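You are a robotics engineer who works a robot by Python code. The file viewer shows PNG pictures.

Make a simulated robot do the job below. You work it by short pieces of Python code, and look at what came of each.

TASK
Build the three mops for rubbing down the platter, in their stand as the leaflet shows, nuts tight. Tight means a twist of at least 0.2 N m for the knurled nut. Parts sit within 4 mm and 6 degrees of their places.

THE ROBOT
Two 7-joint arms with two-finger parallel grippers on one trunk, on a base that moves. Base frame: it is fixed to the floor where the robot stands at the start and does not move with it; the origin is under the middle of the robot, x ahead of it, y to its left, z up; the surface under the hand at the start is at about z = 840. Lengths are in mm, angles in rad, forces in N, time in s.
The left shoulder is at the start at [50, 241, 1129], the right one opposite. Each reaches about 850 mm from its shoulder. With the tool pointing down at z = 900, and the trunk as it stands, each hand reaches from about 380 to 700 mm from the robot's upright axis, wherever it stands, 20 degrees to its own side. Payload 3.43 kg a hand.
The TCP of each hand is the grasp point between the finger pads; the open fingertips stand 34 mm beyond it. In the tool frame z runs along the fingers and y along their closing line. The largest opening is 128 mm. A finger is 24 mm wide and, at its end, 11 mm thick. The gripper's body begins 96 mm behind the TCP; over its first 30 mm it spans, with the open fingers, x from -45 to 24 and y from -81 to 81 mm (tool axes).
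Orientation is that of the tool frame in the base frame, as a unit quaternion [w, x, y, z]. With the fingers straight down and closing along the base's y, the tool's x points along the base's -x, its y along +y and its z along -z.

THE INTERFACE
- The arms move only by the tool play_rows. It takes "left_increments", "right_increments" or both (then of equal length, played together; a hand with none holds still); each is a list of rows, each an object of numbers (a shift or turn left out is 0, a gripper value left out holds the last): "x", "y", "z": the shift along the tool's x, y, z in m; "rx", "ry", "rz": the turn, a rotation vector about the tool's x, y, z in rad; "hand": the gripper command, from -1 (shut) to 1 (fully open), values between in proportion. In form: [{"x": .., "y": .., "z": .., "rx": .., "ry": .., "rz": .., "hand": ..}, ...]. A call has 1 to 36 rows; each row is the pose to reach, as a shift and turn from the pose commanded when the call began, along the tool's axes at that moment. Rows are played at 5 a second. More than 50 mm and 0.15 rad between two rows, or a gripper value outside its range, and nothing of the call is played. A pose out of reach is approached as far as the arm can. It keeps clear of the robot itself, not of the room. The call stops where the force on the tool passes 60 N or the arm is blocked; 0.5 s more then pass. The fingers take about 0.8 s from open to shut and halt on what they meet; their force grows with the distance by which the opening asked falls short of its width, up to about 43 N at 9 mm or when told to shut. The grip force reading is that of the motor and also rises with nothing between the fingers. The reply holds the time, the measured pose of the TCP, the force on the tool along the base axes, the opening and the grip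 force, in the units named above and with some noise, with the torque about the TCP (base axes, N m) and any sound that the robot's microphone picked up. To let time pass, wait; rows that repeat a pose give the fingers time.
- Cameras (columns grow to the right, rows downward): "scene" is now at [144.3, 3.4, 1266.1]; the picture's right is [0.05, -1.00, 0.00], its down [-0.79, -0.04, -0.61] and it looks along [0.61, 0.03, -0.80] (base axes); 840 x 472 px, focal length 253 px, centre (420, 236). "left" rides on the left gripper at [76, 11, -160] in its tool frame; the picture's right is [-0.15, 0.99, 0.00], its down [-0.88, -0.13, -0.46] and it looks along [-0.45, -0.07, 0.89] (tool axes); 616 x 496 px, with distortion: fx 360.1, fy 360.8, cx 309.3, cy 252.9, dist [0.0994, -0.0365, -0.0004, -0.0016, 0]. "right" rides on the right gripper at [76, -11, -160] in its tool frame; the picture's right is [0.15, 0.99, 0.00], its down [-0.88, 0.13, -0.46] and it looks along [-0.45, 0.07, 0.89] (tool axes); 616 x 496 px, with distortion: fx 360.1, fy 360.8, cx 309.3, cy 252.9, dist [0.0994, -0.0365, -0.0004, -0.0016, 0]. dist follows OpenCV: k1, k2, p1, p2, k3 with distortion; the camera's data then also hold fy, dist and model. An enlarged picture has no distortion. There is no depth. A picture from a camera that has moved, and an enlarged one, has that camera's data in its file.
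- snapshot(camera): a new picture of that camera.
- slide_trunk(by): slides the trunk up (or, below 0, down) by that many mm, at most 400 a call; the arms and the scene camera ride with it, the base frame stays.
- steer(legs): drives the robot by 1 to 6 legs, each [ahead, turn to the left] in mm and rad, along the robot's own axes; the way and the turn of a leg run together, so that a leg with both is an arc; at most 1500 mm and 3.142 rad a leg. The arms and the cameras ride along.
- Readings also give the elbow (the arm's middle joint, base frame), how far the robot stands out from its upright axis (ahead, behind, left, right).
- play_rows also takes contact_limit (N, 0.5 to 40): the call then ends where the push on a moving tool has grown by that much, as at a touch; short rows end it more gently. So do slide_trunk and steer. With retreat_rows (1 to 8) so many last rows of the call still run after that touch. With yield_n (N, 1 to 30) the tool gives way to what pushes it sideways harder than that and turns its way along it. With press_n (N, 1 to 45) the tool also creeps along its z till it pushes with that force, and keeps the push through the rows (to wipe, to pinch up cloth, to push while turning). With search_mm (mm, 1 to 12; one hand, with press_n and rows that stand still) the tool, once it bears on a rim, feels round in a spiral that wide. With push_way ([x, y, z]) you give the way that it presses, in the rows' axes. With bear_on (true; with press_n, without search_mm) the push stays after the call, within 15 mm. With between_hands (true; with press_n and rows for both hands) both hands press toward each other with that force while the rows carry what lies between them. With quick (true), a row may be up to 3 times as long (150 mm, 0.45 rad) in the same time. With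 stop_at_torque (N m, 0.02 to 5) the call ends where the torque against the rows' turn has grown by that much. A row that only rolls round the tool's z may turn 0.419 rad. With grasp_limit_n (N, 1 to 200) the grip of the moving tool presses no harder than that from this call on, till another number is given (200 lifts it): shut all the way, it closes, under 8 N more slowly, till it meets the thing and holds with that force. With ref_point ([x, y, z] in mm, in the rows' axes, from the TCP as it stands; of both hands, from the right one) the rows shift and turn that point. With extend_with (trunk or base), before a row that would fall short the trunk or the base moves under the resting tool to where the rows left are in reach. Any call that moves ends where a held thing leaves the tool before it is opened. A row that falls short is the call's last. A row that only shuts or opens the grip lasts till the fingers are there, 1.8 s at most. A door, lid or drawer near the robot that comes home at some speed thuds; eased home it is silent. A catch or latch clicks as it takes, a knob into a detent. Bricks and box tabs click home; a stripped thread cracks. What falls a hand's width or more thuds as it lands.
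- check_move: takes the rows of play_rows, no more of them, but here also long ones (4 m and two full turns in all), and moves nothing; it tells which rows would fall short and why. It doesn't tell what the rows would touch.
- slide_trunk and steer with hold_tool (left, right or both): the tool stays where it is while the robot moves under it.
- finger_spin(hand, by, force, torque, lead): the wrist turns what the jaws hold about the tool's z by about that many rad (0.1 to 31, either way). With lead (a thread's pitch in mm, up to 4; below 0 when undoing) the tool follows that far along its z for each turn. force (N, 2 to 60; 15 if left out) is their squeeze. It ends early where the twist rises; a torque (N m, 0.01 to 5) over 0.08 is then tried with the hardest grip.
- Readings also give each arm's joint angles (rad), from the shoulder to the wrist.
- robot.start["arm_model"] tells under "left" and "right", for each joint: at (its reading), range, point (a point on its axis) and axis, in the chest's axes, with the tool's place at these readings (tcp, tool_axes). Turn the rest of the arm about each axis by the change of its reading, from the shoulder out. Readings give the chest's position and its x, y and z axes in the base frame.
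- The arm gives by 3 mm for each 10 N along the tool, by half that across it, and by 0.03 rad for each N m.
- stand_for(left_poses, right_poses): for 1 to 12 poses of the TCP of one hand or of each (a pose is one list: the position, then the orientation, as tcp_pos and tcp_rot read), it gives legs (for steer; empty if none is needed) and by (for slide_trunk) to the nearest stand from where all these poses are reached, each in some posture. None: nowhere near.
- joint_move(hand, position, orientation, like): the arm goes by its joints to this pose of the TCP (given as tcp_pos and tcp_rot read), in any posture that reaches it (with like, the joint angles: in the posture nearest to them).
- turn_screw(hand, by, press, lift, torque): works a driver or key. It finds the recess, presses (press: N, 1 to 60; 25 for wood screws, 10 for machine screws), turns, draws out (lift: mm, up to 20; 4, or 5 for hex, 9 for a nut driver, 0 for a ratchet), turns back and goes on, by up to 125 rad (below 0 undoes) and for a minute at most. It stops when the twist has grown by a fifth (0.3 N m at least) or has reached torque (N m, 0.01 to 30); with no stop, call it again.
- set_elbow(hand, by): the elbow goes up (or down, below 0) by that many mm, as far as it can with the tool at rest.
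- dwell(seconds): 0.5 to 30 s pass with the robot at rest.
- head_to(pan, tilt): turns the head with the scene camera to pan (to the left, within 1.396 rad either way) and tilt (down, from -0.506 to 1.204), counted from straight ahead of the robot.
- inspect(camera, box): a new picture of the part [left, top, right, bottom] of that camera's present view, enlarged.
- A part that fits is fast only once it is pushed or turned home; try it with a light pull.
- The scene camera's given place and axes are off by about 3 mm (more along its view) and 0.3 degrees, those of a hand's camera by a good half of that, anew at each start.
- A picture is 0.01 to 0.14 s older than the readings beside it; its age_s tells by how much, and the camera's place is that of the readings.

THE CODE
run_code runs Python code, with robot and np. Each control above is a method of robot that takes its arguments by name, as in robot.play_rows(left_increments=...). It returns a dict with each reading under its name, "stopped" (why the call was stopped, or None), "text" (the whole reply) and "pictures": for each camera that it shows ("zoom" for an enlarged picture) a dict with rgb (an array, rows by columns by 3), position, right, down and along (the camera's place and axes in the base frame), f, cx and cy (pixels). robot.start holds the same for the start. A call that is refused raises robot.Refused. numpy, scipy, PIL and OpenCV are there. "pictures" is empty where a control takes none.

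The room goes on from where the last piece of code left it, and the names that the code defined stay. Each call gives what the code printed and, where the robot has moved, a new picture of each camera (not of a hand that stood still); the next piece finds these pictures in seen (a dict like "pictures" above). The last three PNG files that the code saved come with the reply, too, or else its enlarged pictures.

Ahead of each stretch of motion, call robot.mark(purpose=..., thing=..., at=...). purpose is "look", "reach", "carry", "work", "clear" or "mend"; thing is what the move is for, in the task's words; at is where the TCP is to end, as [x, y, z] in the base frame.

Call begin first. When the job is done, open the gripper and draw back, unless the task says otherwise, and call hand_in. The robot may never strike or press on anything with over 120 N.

Request:
begin()

```text
The code runs in /workdir/runs/start0.
time_s: 0.0
left_tcp_pos: [303.9, -22.8, 1100.5]
left_tcp_rot: [0.001, 0.0, 1.0, -0.001]
left_ft_force: [0.2, -0.1, -0.2]
left_wrist_torque: [-0.01, 0.0, 0.02]
left_gripper_width: 127.9
left_grip_force: 0.1
left_joint angles: [1.955, 0.136, -1.26, 1.756, -1.114, 1.831, -1.401]
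left_elbow: [334.6, 265.9, 1249.8]
right_tcp_pos: [323.1, -300.7, 1100.4]
right_tcp_rot: [0.0, 0.001, 1.0, 0.0]
right_ft_force: [1.0, 0.0, -0.2]
right_wrist_torque: [0.01, 0.01, -0.04]
right_gripper_width: 128.0
right_grip_force: 0.0
right_joint angles: [-0.159, 2.149, 0.637, 2.065, -0.864, 1.635, -2.386]
right_elbow: [96.5, -491.5, 1305.0]
trunk travel left (down, up): [-300.0, 101.0]
robot x, y, heading: [1.6, 1.7, 0.002]
stands out: [398.0, 280.0, 321.0, 568.0]
chest position: [0.8, 0.2, 1128.3]
chest axes: [[1.0, 0.0, 0.0], [0.0, 1.0, 0.0], [0.0, 0.0, 1.0]]
head pan, tilt: [0.045, 0.92]
at 0 s; pictures: scene, right, left
```

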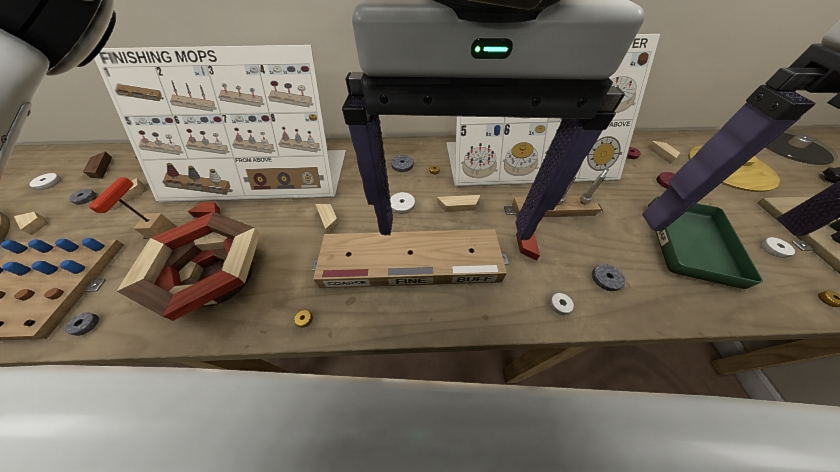

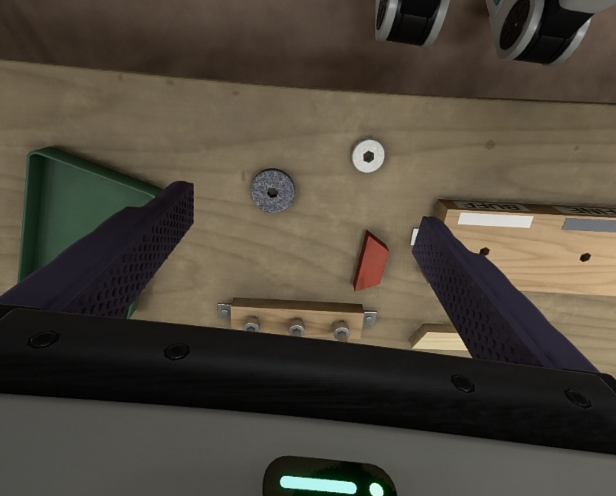

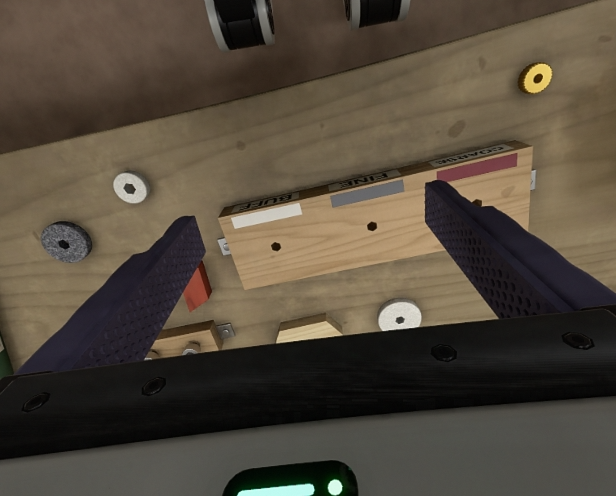

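```python
from PIL import Image
import cv2
print(robot.start.keys())
for k,v in robot.start['pictures'].items(): print(k,{a:b for a,b in v.items() if a!='rgb'})
print(robot.start['arm_model'])
r=robot.inspect(camera='scene',box=[90,35,340,205])
z=r['pictures']['zoom']; print({a:b for a,b in z.items() if a!='rgb'}, z['rgb'].shape)
r=robot.inspect(camera='scene',box=[100,55,220,135])
r=robot.inspect(camera='scene',box=[200,55,320,135])
```

```text
dict_keys(['stopped', 'text', 'time_s', 'left_tcp_pos', 'left_tcp_rot', 'left_ft_force', 'left_wrist_torque', 'left_gripper_width', 'left_grip_force', 'left_joint angles', 'left_elbow', 'right_tcp_pos', 'right_tcp_rot', 'right_ft_force', 'right_wrist_torque', 'right_gripper_width', 'right_grip_force', 'right_joint angles', 'right_elbow', 'trunk travel left (down, up)', 'robot x, y, heading', 'stands out', 'chest position', 'chest axes', 'head pan, tilt', 'pictures', 'arm_model'])
scene {'position': array([ 144.3,    3.4, 1266.1]), 'right': array([ 0.0452, -0.999 ,  0.    ]), 'down': array([-0.7942, -0.0359, -0.6065]), 'along': array([ 0.6059,  0.0274, -0.7951]), 'f': 253.1, 'cx': 420.0, 'cy': 236.0, 'age_s': 0.023}
right {'position': array([ 245.3, -312.6, 1259. ]), 'right': array([-1.449e-01,  9.895e-01,  1.000e-04]), 'down': array([0.8806, 0.1289, 0.4558]), 'along': array([ 0.451 ,  0.0661, -0.8901]), 'f': 360.1, 'cx': 309.3, 'cy': 252.9, 'fy': 360.8, 'dist': array([ 0.0994, -0.0365, -0.0004, -0.0016,  0.    ]), 'model': 'radial', 'age_s': 0.028}
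left {'position': array([ 228.2,  -11.1, 1262.1]), 'right': array([ 0.1461,  0.9892, -0.0011]), 'down': array([ 0.8805, -0.1296,  0.4559]), 'along': array([ 0.4509, -0.0676, -0.89  ]), 'f': 360.1, 'cx': 309.3, 'cy': 252.9, 'fy': 360.8, 'dist': array([ 0.0994, -0.0365, -0.0004, -0.0016,  0.    ]), 'model': 'radial', 'age_s': 0.021}
{'left': {'at': [1.95547, 0.13631, -1.26083, 1.75528, -1.11369, 1.83015, -1.40115], 'range': [[-1.15192, 2.96706], [-0.40143, 2.56563], [-2.56563, 2.56563], [0.03491, 2.51327], [-2.86234, 2.86234], [-2.00713, 2.00713], [-3.00197, 3.00197]], 'point': [[50.0, 176.8, 0.0], [50.0, 241.2, 0.0], [135.4, 253.8, 34.6], [334.8, 264.4, 121.9], [337.2, 172.2, 155.1], [303.9, -22.1, 207.7], [303.9, -22.2, 152.7]], 'axis': [[0.0, -1.0, 0.0], [-0.3753, 0.0, 0.9269], [-0.9183, -0.1359, -0.3718], [0.3958, -0.3022, -0.8672], [0.1631, 0.9524, -0.2575], [0.9856, -0.1689, -0.0002], [0.0004, 0.001, 1.0]], 'slides': [False, False, False, False, False, False, False], 'tcp': [303.8, -22.3, -28.3], 'tool_axes': [[-1.0, 0.0, 0.0004], [0.0, 1.0, -0.001], [-0.0004, -0.001, -1.0]]}, 'right': {'at': [-0.159, 2.1492, 0.63757, 2.0656, -0.86376, 1.63537, -2.38534], 'range': [[-1.15192, 2.96706], [-0.40143, 2.56563], [-2.56563, 2.56563], [0.03491, 2.51327], [-2.86234, 2.86234], [-2.00713, 2.00713], [-3.00197, 3.00197]], 'point': [[50.0, -176.7, 0.0], [50.0, -241.1, 0.0], [58.1, -319.0, 50.2], [94.3, -494.2, 174.6], [173.8, -440.2, 193.8], [322.1, -300.7, 207.1], [322.1, -300.6, 152.1]], 'axis': [[0.0, -1.0, 0.0], [-0.9874, 0.0, 0.1584], [0.0866, -0.8373, 0.5398], [-0.4812, 0.4393, 0.7586], [0.7266, 0.684, 0.0648], [-0.6854, 0.7281, -0.0001], [0.0002, 0.0001, -1.0]], 'slides': [False, False, False, False, False, False, False], 'tcp': [322.1, -300.6, -28.9], 'tool_axes': [[-1.0,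 0.001, -0.0002], [0.001, 1.0, 0.0001], [0.0002, 0.0001, -1.0]]}}
{'position': array([ 144.3,    3.4, 1266.1]), 'right': array([ 0.0452, -0.999 ,  0.    ]), 'down': array([-0.7942, -0.0359, -0.6065]), 'along': array([ 0.6059,  0.0274, -0.7951]), 'f': 702.7, 'cx': 989.2, 'cy': 558.1, 'age_s': 0.023} (472, 840, 3)
at 0 s; pictures: 002_zoom.png, 003_zoom.png, 004_zoom.png
```

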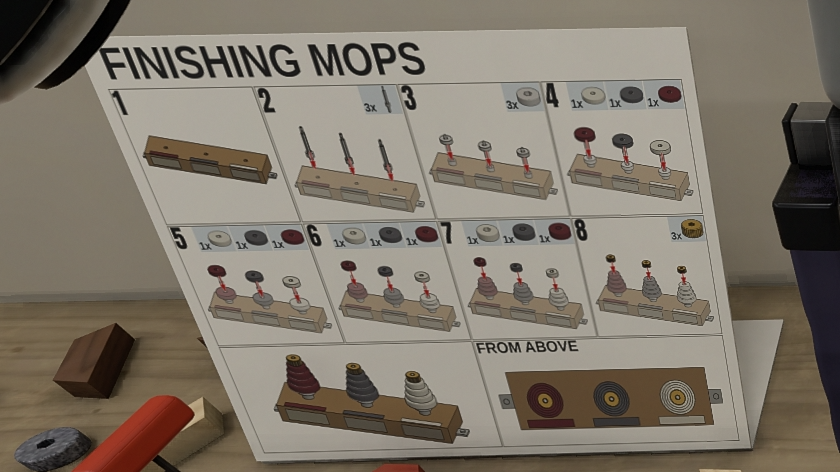

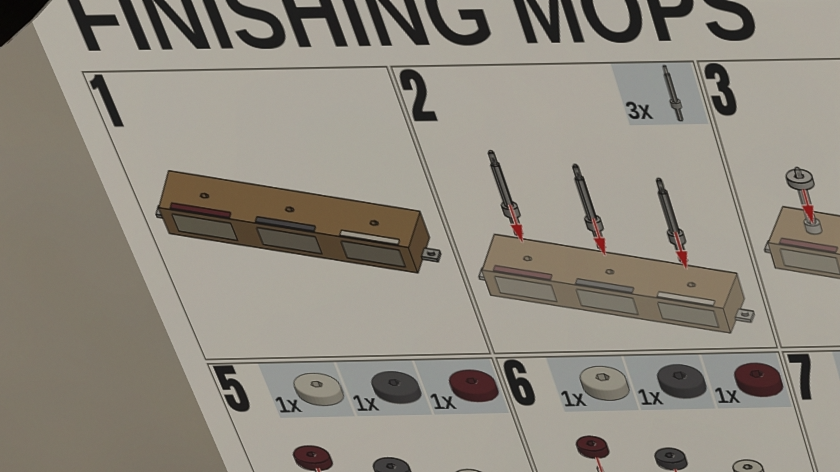

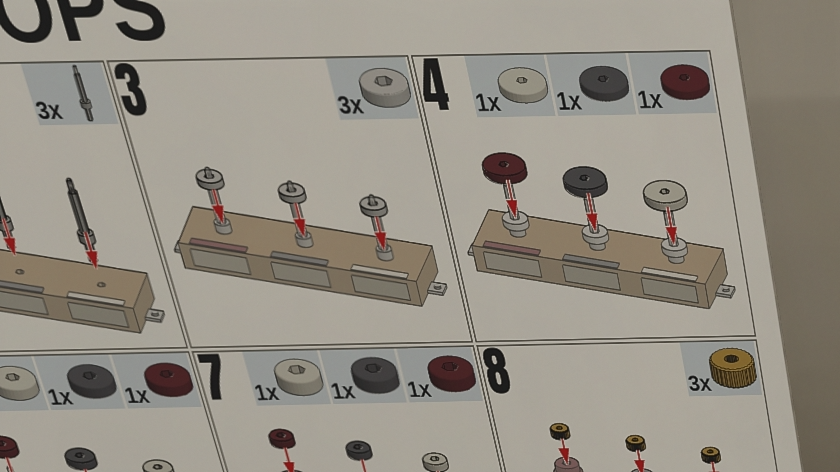

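```python
r=robot.inspect(camera='scene',box=[120,110,230,165])
r=robot.inspect(camera='scene',box=[215,108,325,165])
r=robot.inspect(camera='scene',box=[145,152,245,202])
```

```text
at 0 s; pictures: 005_zoom.png, 006_zoom.png, 007_zoom.png
```

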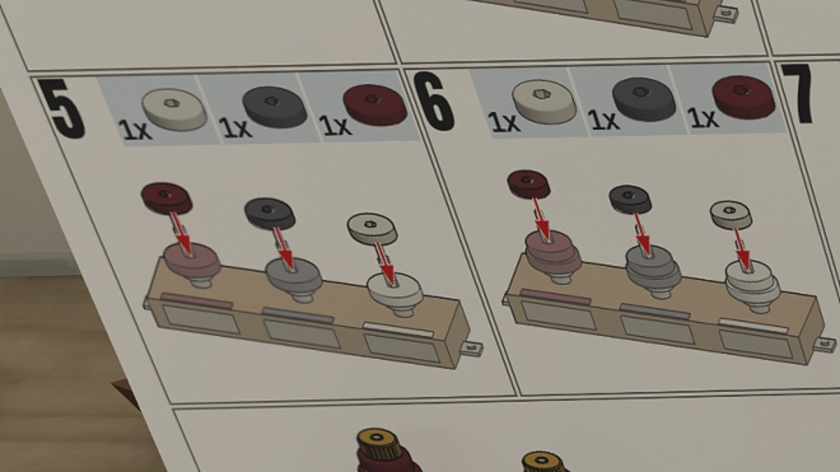

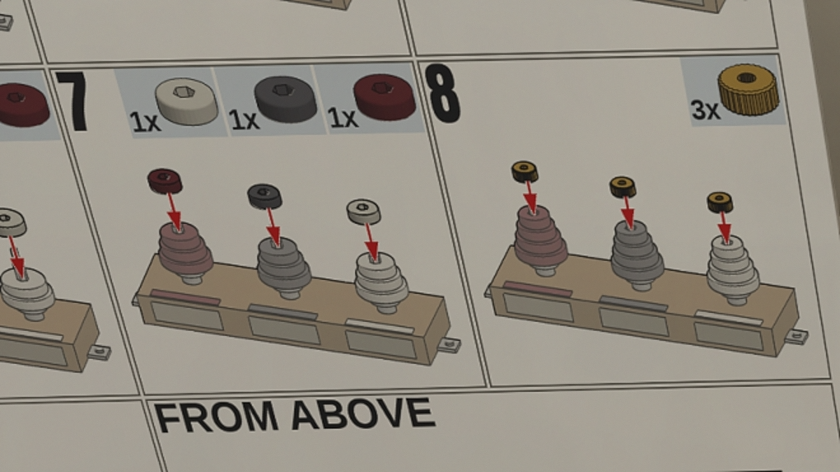

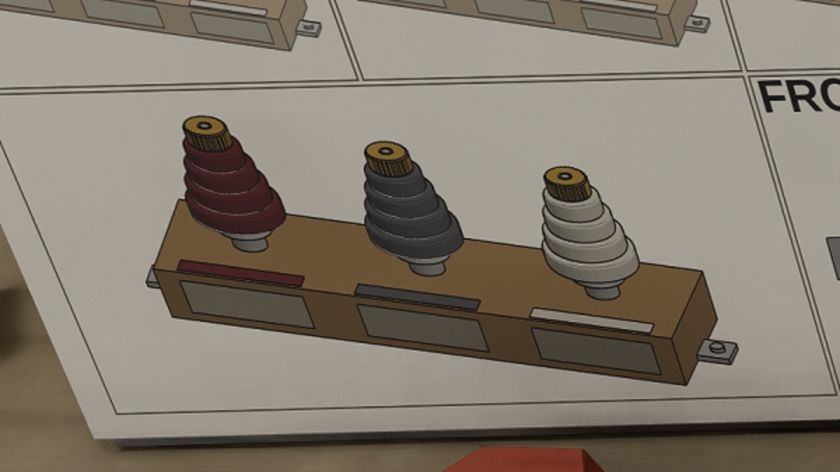

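```python
r=robot.inspect(camera='scene',box=[232,152,332,202])
r=robot.inspect(camera='scene',box=[0,130,280,350])
r=robot.inspect(camera='scene',box=[280,140,560,340])
```

```text
at 0 s; pictures: 008_zoom.png, 009_zoom.png, 010_zoom.png
```

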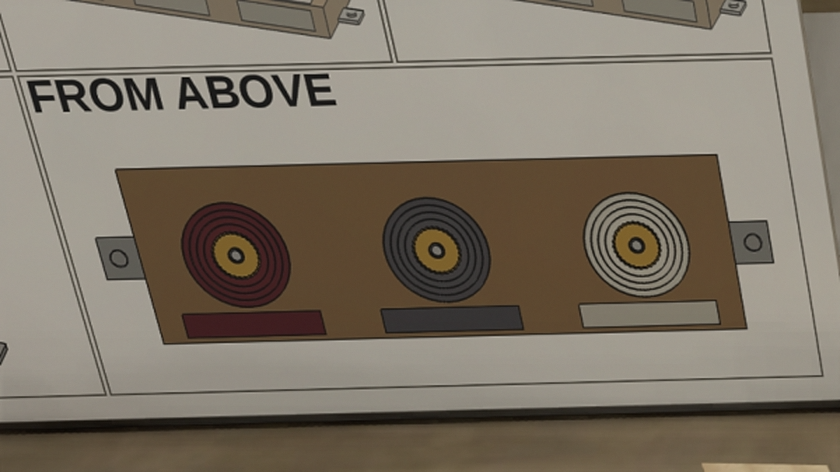

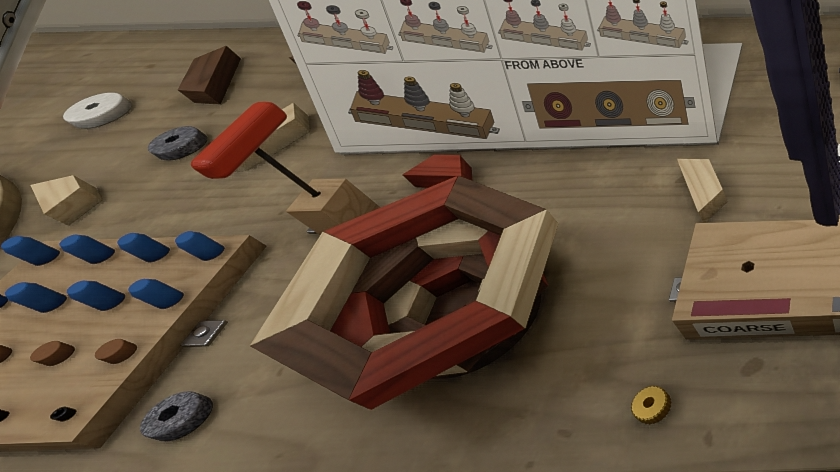

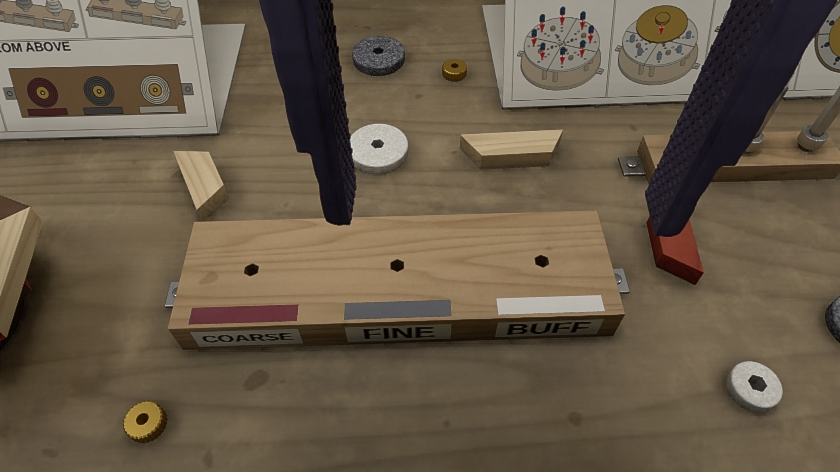

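```python
r=robot.inspect(camera='scene',box=[480,120,700,330])
r=robot.inspect(camera='scene',box=[620,110,840,330])
r=robot.inspect(camera='scene',box=[440,20,680,200])
```

```text
at 0 s; pictures: 011_zoom.png, 012_zoom.png, 013_zoom.png
```

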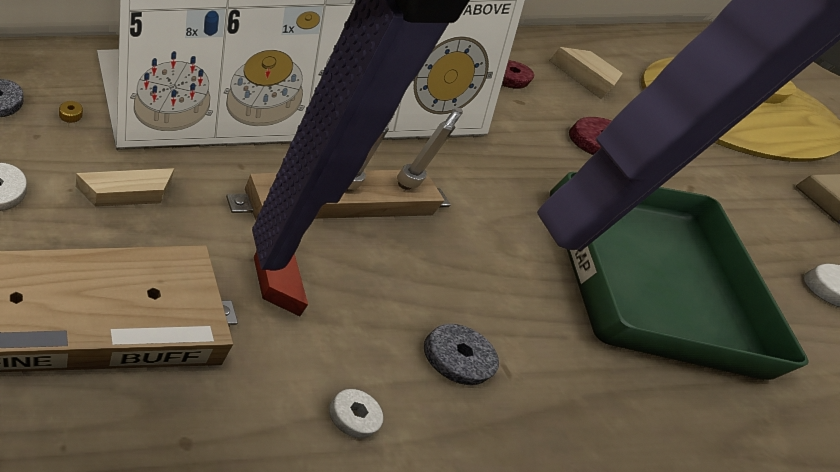

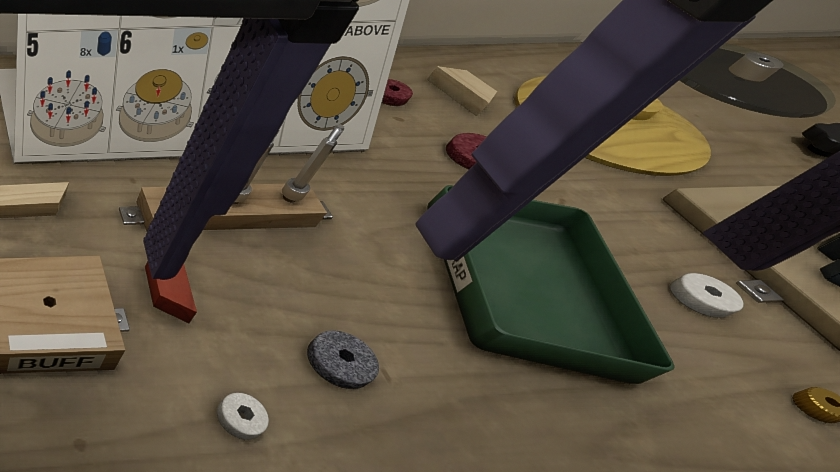

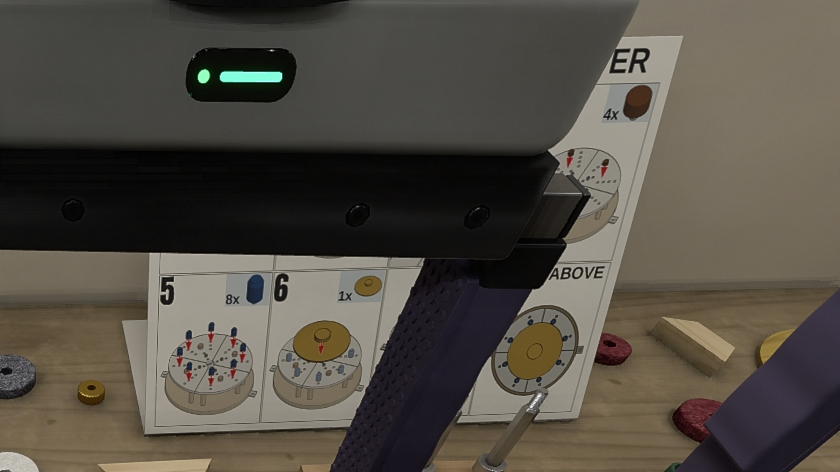

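```python
import pickle
from scipy.spatial.transform import Rotation as Rot
def save(p,name):
    Image.fromarray(p['rgb'] if isinstance(p,dict) else p).save(name)
PICS={}
PICS['s0']=robot.start['pictures']['scene'];PICS['l0']=robot.start['pictures']['left'];PICS['r0']=robot.start['pictures']['right']
robot.mark(purpose='look',thing='mop parts on the bench',at=[304,-23,1100])
r=robot.head_to(pan=0.85,tilt=0.8)
print(r['text']); print(r['pictures'].keys())
PICS['sL']=robot.snapshot(camera='scene')['pictures']['scene']
```

```text
time_s: 1.5
left_tcp_pos: [303.9, -22.9, 1100.5]
left_tcp_rot: [0.001, 0.0, 1.0, -0.001]
left_ft_force: [-0.1, 0.5, -0.3]
left_wrist_torque: [0.02, 0.0, -0.01]
left_gripper_width: 127.9
left_grip_force: 0.0
left_joint angles: [1.955, 0.136, -1.26, 1.756, -1.114, 1.831, -1.401]
left_elbow: [334.6, 265.9, 1249.8]
right_tcp_pos: [323.1, -300.7, 1100.4]
right_tcp_rot: [0.0, 0.001, 1.0, 0.0]
right_ft_force: [-0.7, 0.2, 0.2]
right_wrist_torque: [-0.01, -0.02, 0.01]
right_gripper_width: 128.0
right_grip_force: 0.1
right_joint angles: [-0.159, 2.149, 0.637, 2.065, -0.864, 1.635, -2.386]
right_elbow: [96.5, -491.5, 1305.0]
trunk travel left (down, up): [-300.0, 101.0]
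robot x, y, heading: [1.6, 1.7, 0.002]
stands out: [398.0, 280.0, 321.0, 568.0]
chest position: [0.8, 0.2, 1128.3]
chest axes: [[1.0, 0.0, 0.0], [0.0, 1.0, 0.0], [0.0, 0.0, 1.0]]
head pan, tilt: [0.848, 0.801]
dict_keys([])
at 2 s; pictures: scene
```

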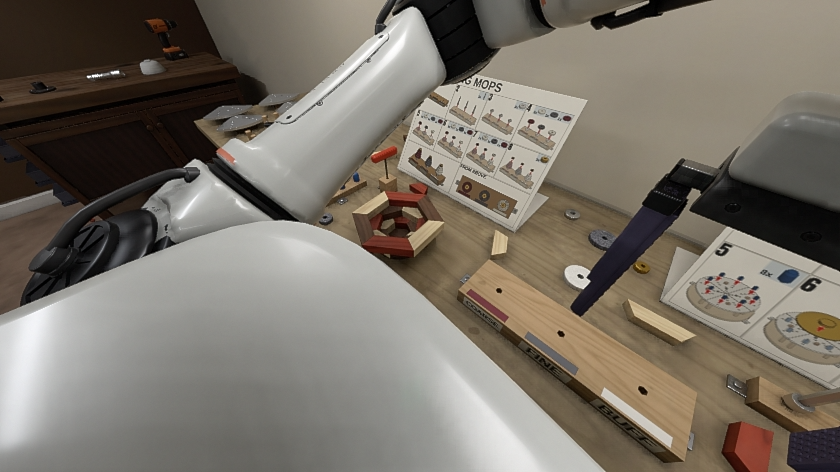

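```python
a=robot.inspect(camera='scene',box=[170,70,370,230])['pictures']['zoom']; save(a,'a.png')
b=robot.inspect(camera='scene',box=[530,190,690,310])['pictures']['zoom']; save(b,'b.png'); PICS['sLz']=b
r=robot.head_to(pan=-0.8,tilt=0.8)
PICS['sR']=robot.snapshot(camera='scene')['pictures']['scene']
```

```text
at 4 s; pictures: scene, a.png, b.png
```

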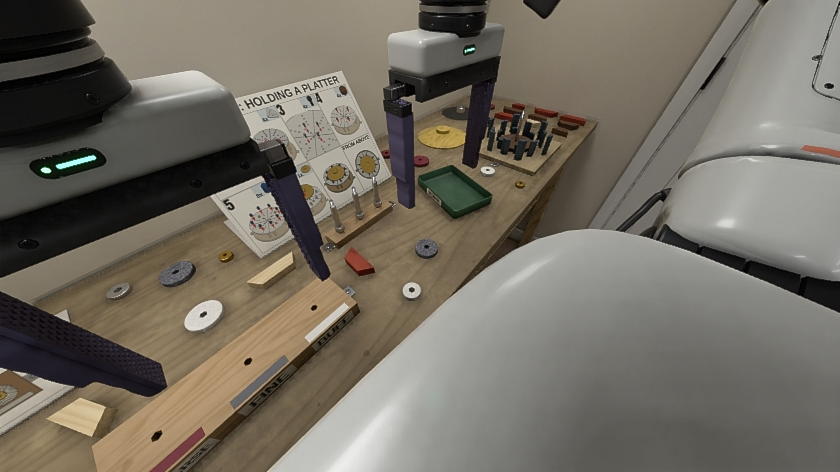

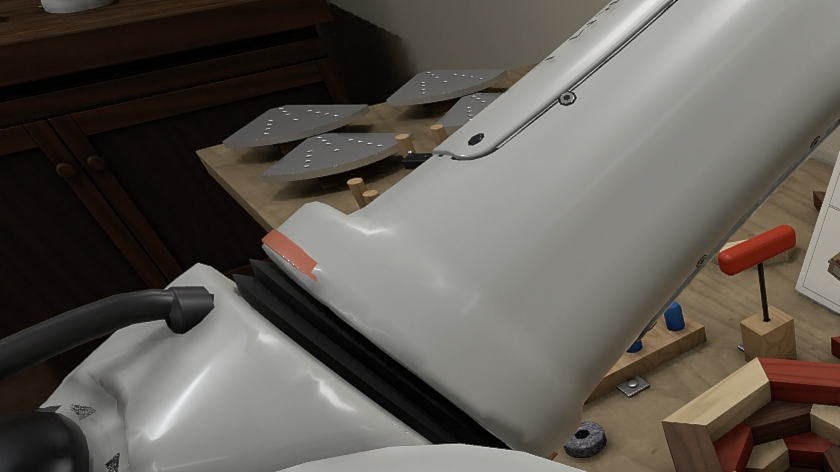

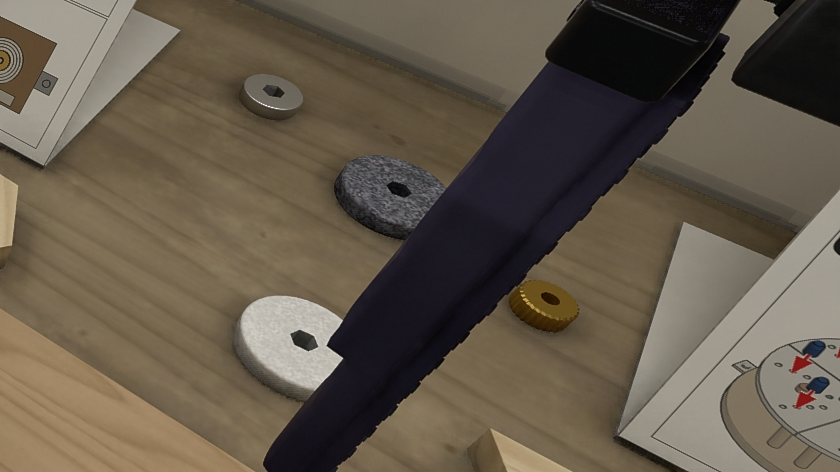

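```python
a=robot.inspect(camera='scene',box=[370,85,610,225])['pictures']['zoom']; save(a,'a.png'); PICS['sRz1']=a
b=robot.inspect(camera='scene',box=[300,165,440,260])['pictures']['zoom']; save(b,'b.png'); PICS['sRz2']=b
c=robot.inspect(camera='scene',box=[90,240,270,345])['pictures']['zoom']; save(c,'c.png'); PICS['sRz3']=c
```

```text
at 4 s; pictures: a.png, b.png, c.png
```

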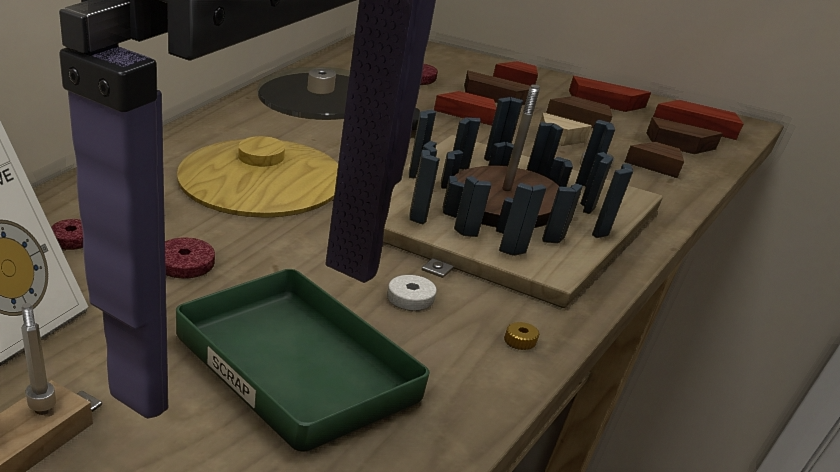

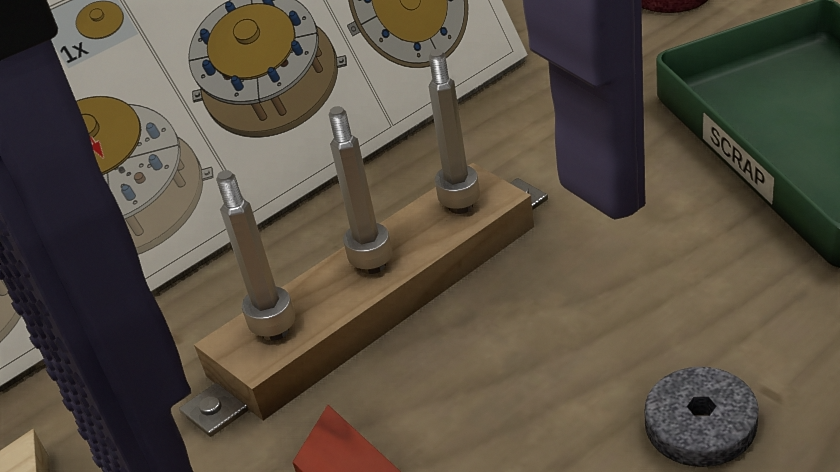

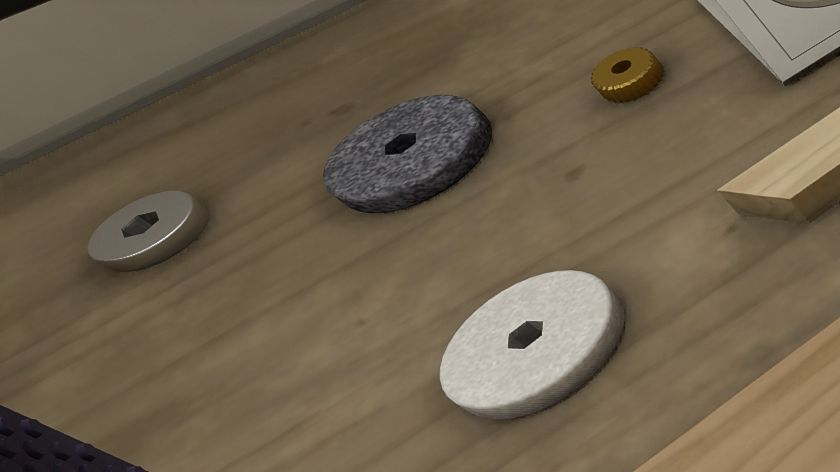

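```python
def camR(p): 
    R=np.array([p['right'],p['down'],p['along']],float)
    u,s,vt=np.linalg.svd(R); return u@vt
def proj(p,X):
    X=np.asarray(X,float); c=(X-p['position'])@camR(p).T
    x=c[...,0]/c[...,2]; y=c[...,1]/c[...,2]
    if p.get('dist') is not None:
        k1,k2,p1,p2,k3=p['dist']; r2=x*x+y*y; k=1+k1*r2+k2*r2*r2+k3*r2**3
        x,y=x*k+2*p1*x*y+p2*(r2+2*x*x), y*k+p1*(r2+2*y*y)+2*p2*x*y
    return np.stack([p['f']*x+p['cx'],p.get('fy',p['f'])*y+p['cy']],-1)
def ray(p,uv):
    uv=np.asarray(uv,float)
    x=(uv[...,0]-p['cx'])/p['f']; y=(uv[...,1]-p['cy'])/p.get('fy',p['f'])
    if p.get('dist') is not None:
        q=cv2.undistortPoints(np.stack([x,y],-1).reshape(-1,1,2),np.eye(3),np.array(p['dist'])).reshape(x.shape+(2,)); x,y=q[...,0],q[...,1]
    d=np.stack([x,y,np.ones_like(x)],-1)@camR(p)
    return d/np.linalg.norm(d,axis=-1,keepdims=True)
def back(p,uv,z):
    d=ray(p,uv); t=(z-p['position'][2])/d[...,2]
    return p['position']+d*t[...,None]
def tri(obs):
    A=np.zeros((3,3));b=np.zeros(3)
    for p,uv in obs:
        d=ray(p,uv);M=np.eye(3)-np.outer(d,d);A+=M;b+=M@p['position']
    X=np.linalg.solve(A,b)
    return X,[np.round(proj(p,X)-np.array(uv),1) for p,uv in obs]
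def ortho(p,x0,x1,y0,y1,z,s):
    # image: up=+x, left=+y ; s px per mm
    H=int((x1-x0)*s);W=int((y1-y0)*s)
    xs=x1-(np.arange(H)+.5)/s; ys=y1-(np.arange(W)+.5)/s
    X=np.stack(np.broadcast_arrays(xs[:,None],ys[None,:],np.full((1,1),float(z))),-1)
    uv=proj(p,X).astype(np.float32)
    c=(X-p['position'])@camR(p)[2]; uv[c<=1]=-1
    return cv2.remap(p['rgb'],uv[...,0],uv[...,1],cv2.INTER_CUBIC)
def grid(im,x0,x1,y0,y1,s,step):
    im=im.copy()
    for x in np.arange(np.ceil(x0/step)*step,x1,step):
        v=int(round((x1-x)*s-.5)); cv2.line(im,(0,v),(8,v),(0,255,255),1); cv2.putText(im,'%g'%x,(10,v+4),0,.38,(0,255,255),1)
    for y in np.arange(np.ceil(y0/step)*step,y1,step):
        u=int(round((y1-y)*s-.5)); cv2.line(im,(u,0),(u,8),(0,255,255),1); cv2.putText(im,'%g'%y,(u-14,20),0,.38,(0,255,255),1)
    return im
s0=PICS['s0']
for n,uv in dict(Wa=(402,201),Wb=(562,301),Wc=(44,180),Wd=(779,246),Ga=(402,162),Gb=(608,276),Gc=(83,196),Gd=(82,323),Ra=(633,152),Rb=(667,178),Na=(303,317),Nb=(434,168),Nc=(829,297)).items():
    print(n,back(s0,uv,848).round())
print('Rc',back(PICS['sRz1'],(425,70),848).round(),'wash',back(PICS['sRz3'],(141,224),846).round())
for a,b in [((348,254),(499,290)),((410,252),(561,334)),((472,250),(643,390))]: print(tri([(s0,a),(PICS['sL'],b)]))
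print(tri([(s0,(410,252)),(PICS['l0'],(372,226)),(PICS['r0'],(585,257))]))
print(tri([(s0,(472,250)),(PICS['l0'],(276,246)),(PICS['r0'],(485,251))]))
print(tri([(s0,(562,302)),(PICS['l0'],(130,188)),(PICS['r0'],(369,156))]))
ims=[grid(ortho(PICS[k],200,800,-1200,1200,842,.6),200,800,-1200,1200,.6,100) for k in ['s0','sL','sR']]
save(np.vstack(ims),'map.png')
```

```text
Wa [563.  64. 848.]
Wb [ 332. -235.  848.]
Wc [596. 965. 848.]
Wd [ 470. -707.  848.]
Ga [709.  77. 848.]
Gb [ 385. -335.  848.]
Gc [546. 819. 848.]
Gd [258. 565. 848.]
Ra [ 783. -561.  848.]
Rb [ 675. -595.  848.]
Na [284. 205. 848.]
Nb [688.  -9. 848.]
Nc [ 361. -705.  848.]
Rc [  775. -1204.   848.] wash [739. 163. 846.]
(array([416.40209597, 159.80503904, 843.87874478]), [array([-0.2, -0.8]), array([-0.3,  0.7])])
(array([426.22913693,  36.36838991, 842.9980463 ]), [array([-0.1, -0.3]), array([-0.1,  0.3])])
(array([446.51018581, -91.11366874, 829.74511691]), [array([-0.1, -0.6]), array([-0.2,  0.8])])
(array([400.93749769,  34.68798954, 875.20542864]), [array([-0.7,  1.4]), array([-1.6,  0.8]), array([0.8, 1.8])])
(array([409.26365276, -79.91578337, 876.67800715]), [array([-0.5,  1.5]), array([-1.3,  0.7]), array([0.6, 2. ])])
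(array([ 325.04116202, -233.14392692,  851.76030839]), [array([1.1, 2. ]), array([0.5, 1.1]), array([0.6, 2.1])])
at 4 s; pictures: map.png
```

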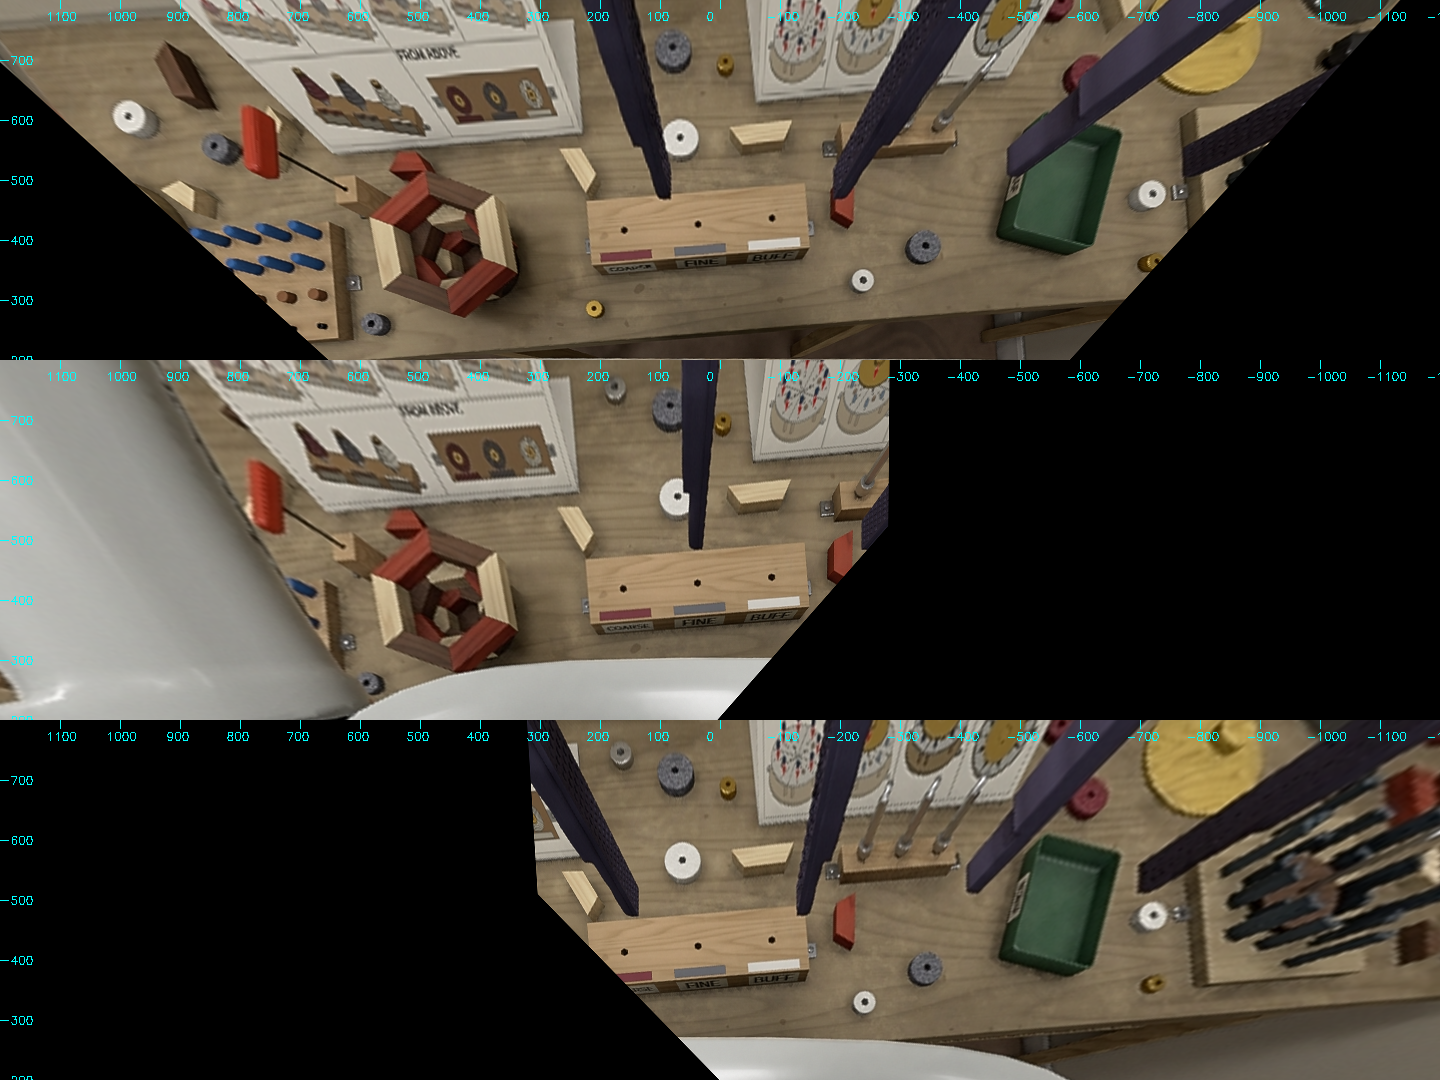

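```python
def zoom(cam,u,v,w,name=None):
    H,W=(472,840) if cam=='scene' else (496,616)
    h=w*H/W
    l=min(max(u-w/2,0),W-w); t=min(max(v-h/2,0),H-h)
    p=robot.inspect(camera=cam,box=[l,t,l+w,t+h])['pictures']['zoom']
    if name: PICS[name]=p
    return p
a=zoom('left',372,226,90,'lz_h2'); b=zoom('left',276,246,90,'lz_h3'); c=zoom('right',297,315,170,'rz_rack'); d=zoom('right',485,251,90,'rz_h3')
print({k:v for k,v in a.items() if k!='rgb'})
save(np.vstack([np.hstack([a['rgb'],b['rgb']]),np.hstack([c['rgb'],d['rgb']])]),'a.png')
a=zoom('scene',355,195,120,'sRz_mand'); save(a,'b.png')
a=zoom('scene',500,115,140,'sRz_far'); save(a,'c.png')
```

```text
{'position': array([ 228.2,  -11.1, 1262.1]), 'right': array([ 0.146 ,  0.9892, -0.0011]), 'down': array([ 0.8805, -0.1295,  0.4559]), 'along': array([ 0.4509, -0.0675, -0.89  ]), 'f': 2486.7, 'cx': -122.3, 'cy': 434.9, 'age_s': 0.016}
at 4 s; pictures: a.png, b.png, c.png
```

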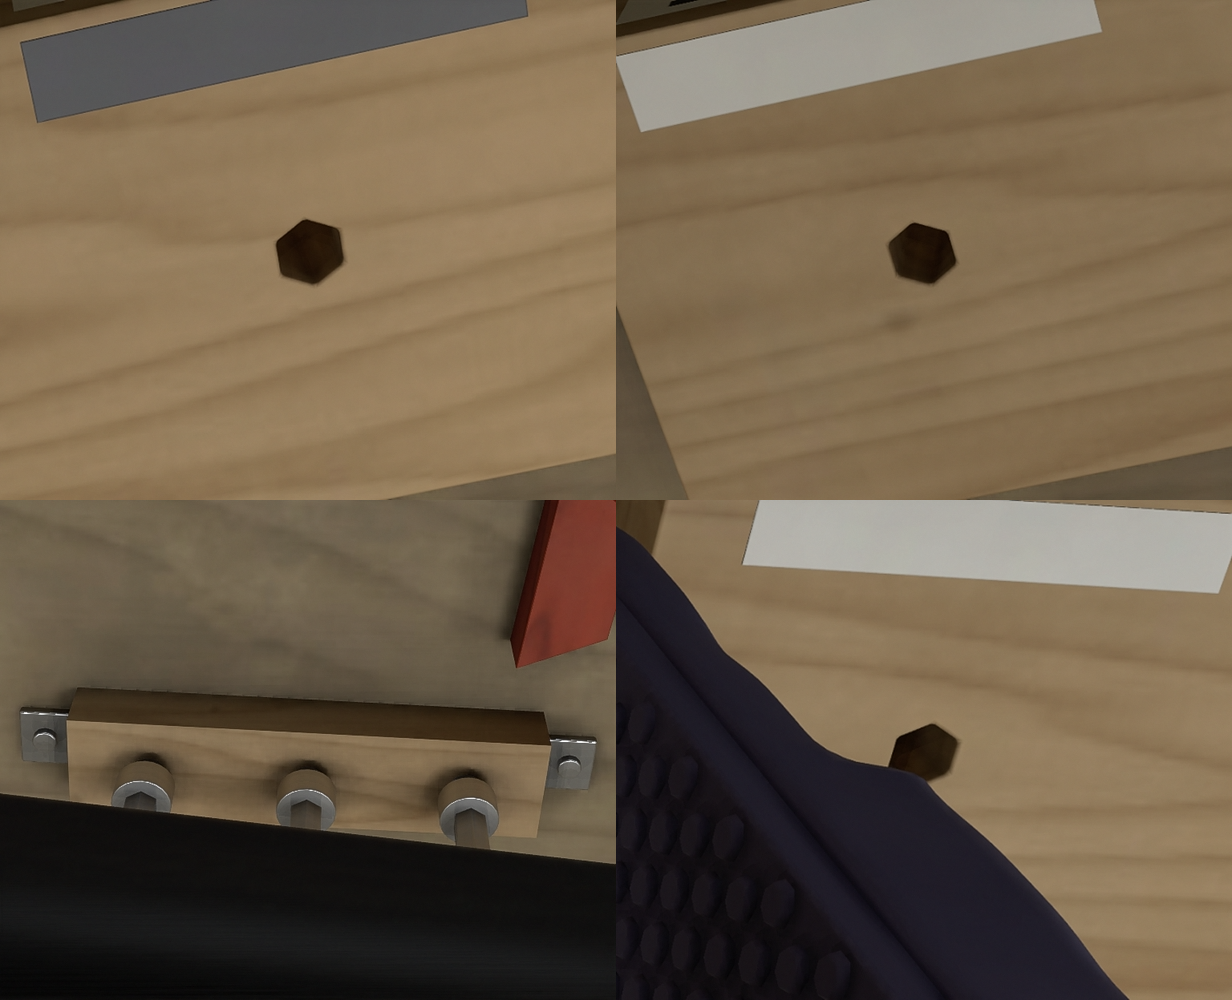

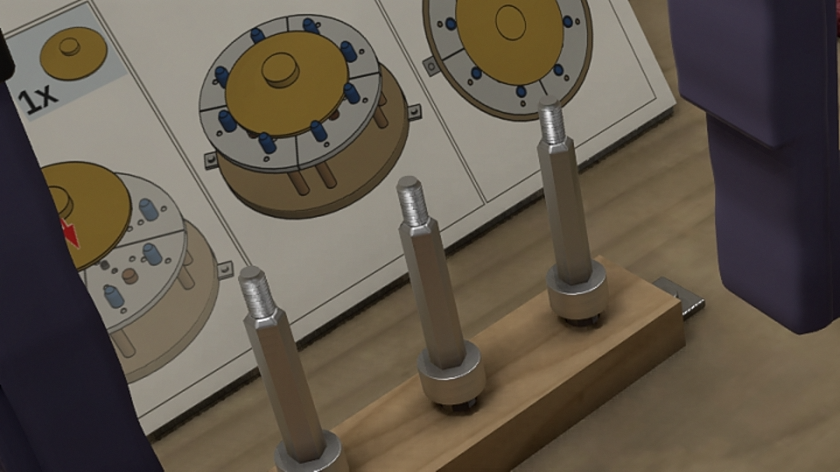

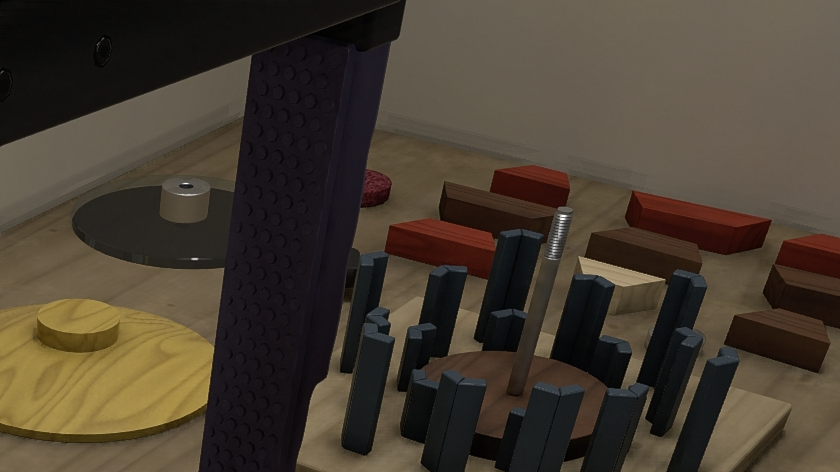

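```python
p=PICS['sRz_far']
X=back(p,(678,338),846); print(X, proj(PICS['sR'],X))
u,v=proj(PICS['sR'],X)
a=zoom('scene',u,v,50); save(a,'a.png')
print('wall corner',back(p,(255,118),840), back(p,(400,135),840), back(p,(830,228),840), back(p,(0,240),840))
print('table front', back(s0,(0,364),840), back(s0,(420,349),840),back(s0,(839,333),840), back(PICS['sR'],(598,121),840))
print('wheels',back(PICS['l0'],(240,25),60),back(PICS['l0'],(380,5),60))
print('tri h3',tri([(PICS['lz_h3'],(306.5,253)),(PICS['r0'],(485,251))]))
o1=grid(ortho(PICS['lz_h2'],385,415,20,50,875,14),385,415,20,50,14,5)
o2=grid(ortho(PICS['lz_h3'],395,425,-95,-65,875,14),395,425,-95,-65,14,5)
save(np.hstack([o1,o2]),'b.png')
print(tri([(PICS['rz_rack'],(468,306)),(PICS['sRz2'],(266,304))]))
print(tri([(PICS['rz_rack'],(306,299)),(PICS['sRz2'],(367,238))]))
print(tri([(PICS['rz_rack'],(141,293)),(PICS['sRz2'],(457,180))]))
```

```text
[  471.06781213 -1104.5282566    846.        ] [543.0081001  131.99315114]
wall corner [  942.53291536 -1285.58307641   840.        ] [  828.17466524 -1335.92951688   840.        ] [  481.89909588 -1383.08555404   840.        ] [ 914.11215568 -927.91113456  840.        ]
table front [194.28378534 648.07139008 840.        ] [244.75994086   7.94553155 840.        ] [ 300.3462347  -676.74397614  840.        ] [  356.8842952  -1389.02145014   840.        ]
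wheels [ 111.69017248 -187.94615658   60.        ] [123.66744471 196.47894563  60.        ]
tri h3 (array([409.63406832, -78.93370734, 873.02089542]), [array([-1.2, -6.3]), array([-0.1,  0.9])])
(array([ 544.09848109, -225.98474276,  881.96431968]), [array([0.8, 3.5]), array([2.3, 1.8])])
(array([ 548.19145514, -284.74992381,  883.00466876]), [array([0.5, 2.6]), array([1.6, 1.3])])
(array([ 554.5723529 , -344.04924673,  881.6371202 ]), [array([0.2, 1.2]), array([0.7, 0.5])])
at 4 s; pictures: a.png, b.png
```

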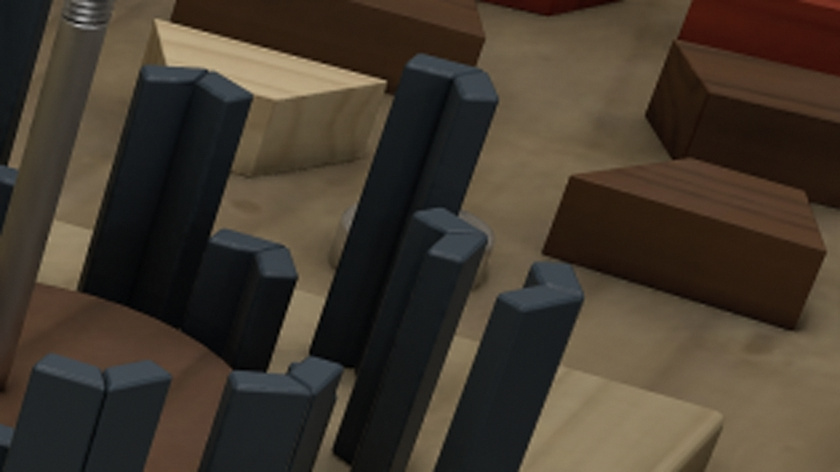

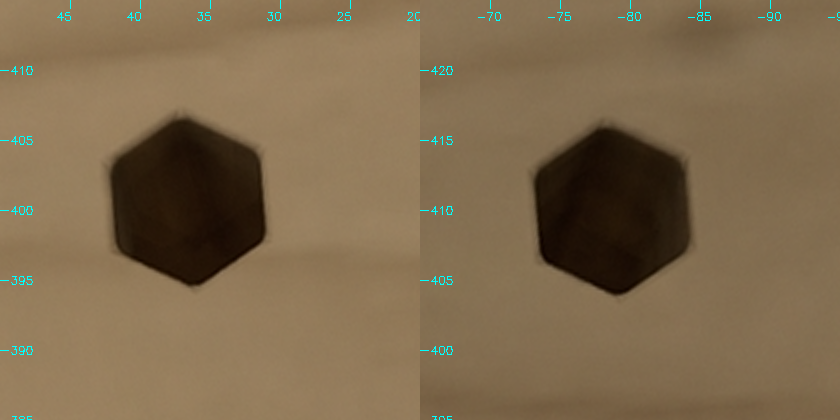

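```python
AM=robot.start['arm_model']
ST=dict(robot.start)
def upd(r):
    for k,v in r.items():
        if k not in('pictures',): ST[k]=v
    return r
upd(r)
def q2R(q): return Rot.from_quat([q[1],q[2],q[3],q[0]]).as_matrix()
def R2q(R): x,y,z,w=Rot.from_matrix(R).as_quat(); return [float(w),float(x),float(y),float(z)]
def Rz(a): return Rot.from_rotvec([0,0,a]).as_matrix()
RD=np.diag([-1.,1,-1])
def Rdown(yawdeg,tilt=0): return Rz(np.radians(yawdeg))@Rot.from_rotvec([0,-np.radians(tilt),0]).as_matrix()@RD
def pose(h): return np.array(ST[h+'_tcp_pos'],float),q2R(ST[h+'_tcp_rot'])
def yawof(R): return np.degrees(np.arctan2(-R[0,1],R[1,1]))
def fk(h,q):
    m=AM[h]; R=np.eye(3); t=np.zeros(3); pts=[];axs=[]
    for i in range(7):
        a=np.array(m['axis'][i]); a=a/np.linalg.norm(a); p=np.array(m['point'][i])
        pts.append(R@p+t); axs.append(R@a)
        Ri=Rot.from_rotvec(a*(q[i]-m['at'][i])).as_matrix()
        t=R@(p-Ri@p)+t; R=R@Ri
    return R@np.array(m['tcp'])+t, R@np.array(m['tool_axes']).T, np.array(pts), np.array(axs)
def g2w(w): return float(np.clip(w/64-1,-1,1))
def rowof(p0,R0,p,R,w=None):
    d=R0.T@(np.asarray(p)-p0)/1000; rv=Rot.from_matrix(R0.T@R).as_rotvec()
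    r=dict(x=float(d[0]),y=float(d[1]),z=float(d[2]),rx=float(rv[0]),ry=float(rv[1]),rz=float(rv[2]))
    if w is not None: r['hand']=g2w(w)
    return r
def chk(h,*poses):
    p0,R0=pose(h)
    r=robot.check_move(**{h+'_increments':[rowof(p0,R0,p,R) for p,R in poses]})
    return r['text']
print(r['right_tcp_rot'],type(r['right_tcp_pos']))
# mandrel tips
p=PICS['sRz2']
for xy,uv in [((544,-226),(225,176)),((548.2,-284.7),(337,111)),((554,-344),(437,57))]:
    zs=np.arange(900,1000,.5); e=[np.linalg.norm(proj(p,[xy[0],xy[1],z])-uv) for z in zs]; print('tip z',zs[np.argmin(e)],min(e))
for xy,uv in [((544,-226),(234,205)),((548.2,-284.7),(344,140)),((554,-344),(441,84))]:
    zs=np.arange(900,1000,.5); e=[np.linalg.norm(proj(p,[xy[0],xy[1],z])-uv) for z in zs]; print('hex top z',zs[np.argmin(e)],min(e))
print(chk('right',([544,-226,1040],Rdown(4)),([544,-226,930],Rdown(4)),([544,-226,990],Rdown(4)),([409,-80,990],Rdown(4)),([409,-80,930],Rdown(4))))
print(chk('left',([350,300,1100],Rdown(4)),([500,300,1000],Rdown(4)),([739,163,950],Rdown(4)),([739,163,876],Rdown(4))))
for P in [[739,163,876],[709,77,876],[563,64,876],[284,205,876],[258,565,876],[546,819,876],[596,965,876]]:
    print(P,robot.stand_for(left_poses=[P+R2q(Rdown(4))])['text'])
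```

```text
[0.0, 0.001, 1.0, 0.0] <class 'list'>
tip z 956.0 2.392411373708753
tip z 956.5 2.6236405924506636
tip z 954.0 2.586323323832982
hex top z 941.0 2.528191160464027
hex top z 941.0 2.152627788629668
hex top z 939.5 2.663808776339757
right hand would fall short: row 4, 5 (row 4: joint 1, 2 at its end (1 is at the shoulder); short by 84.0 mm and 0.0 rad; another posture of the arm reaches the last pose; with extend_with the robot looks for a place from which the rows are in reach)
left hand would fall short: row 3, 4 (row 3: the arm is stretched; short by 99.0 mm and 0.0 rad; no clear posture reaches the last pose from here; it does with the base 200.0 mm ahead and 0.0 to the left; with extend_with the robot looks for a place from which the rows are in reach)
[739, 163, 876] legs: [[0.0, -1.047]]
by: 0.0
[709, 77, 876] legs: [[0.0, -1.047]]
by: 0.0
[563, 64, 876] legs: [[75.0, 0.0]]
by: 0.0
[284, 205, 876] legs: []
by: 0.0
[258, 565, 876] legs: []
by: 0.0
[546, 819, 876] legs: [[0.0, -1.571], [-300.0, 0.0], [0.0, 1.047]]
by: 0.0
[596, 965, 876] legs: [[0.0, -1.571], [-825.0, 0.0], [0.0, 1.309]]
by: 0.0
at 4 s; pictures: scene
```

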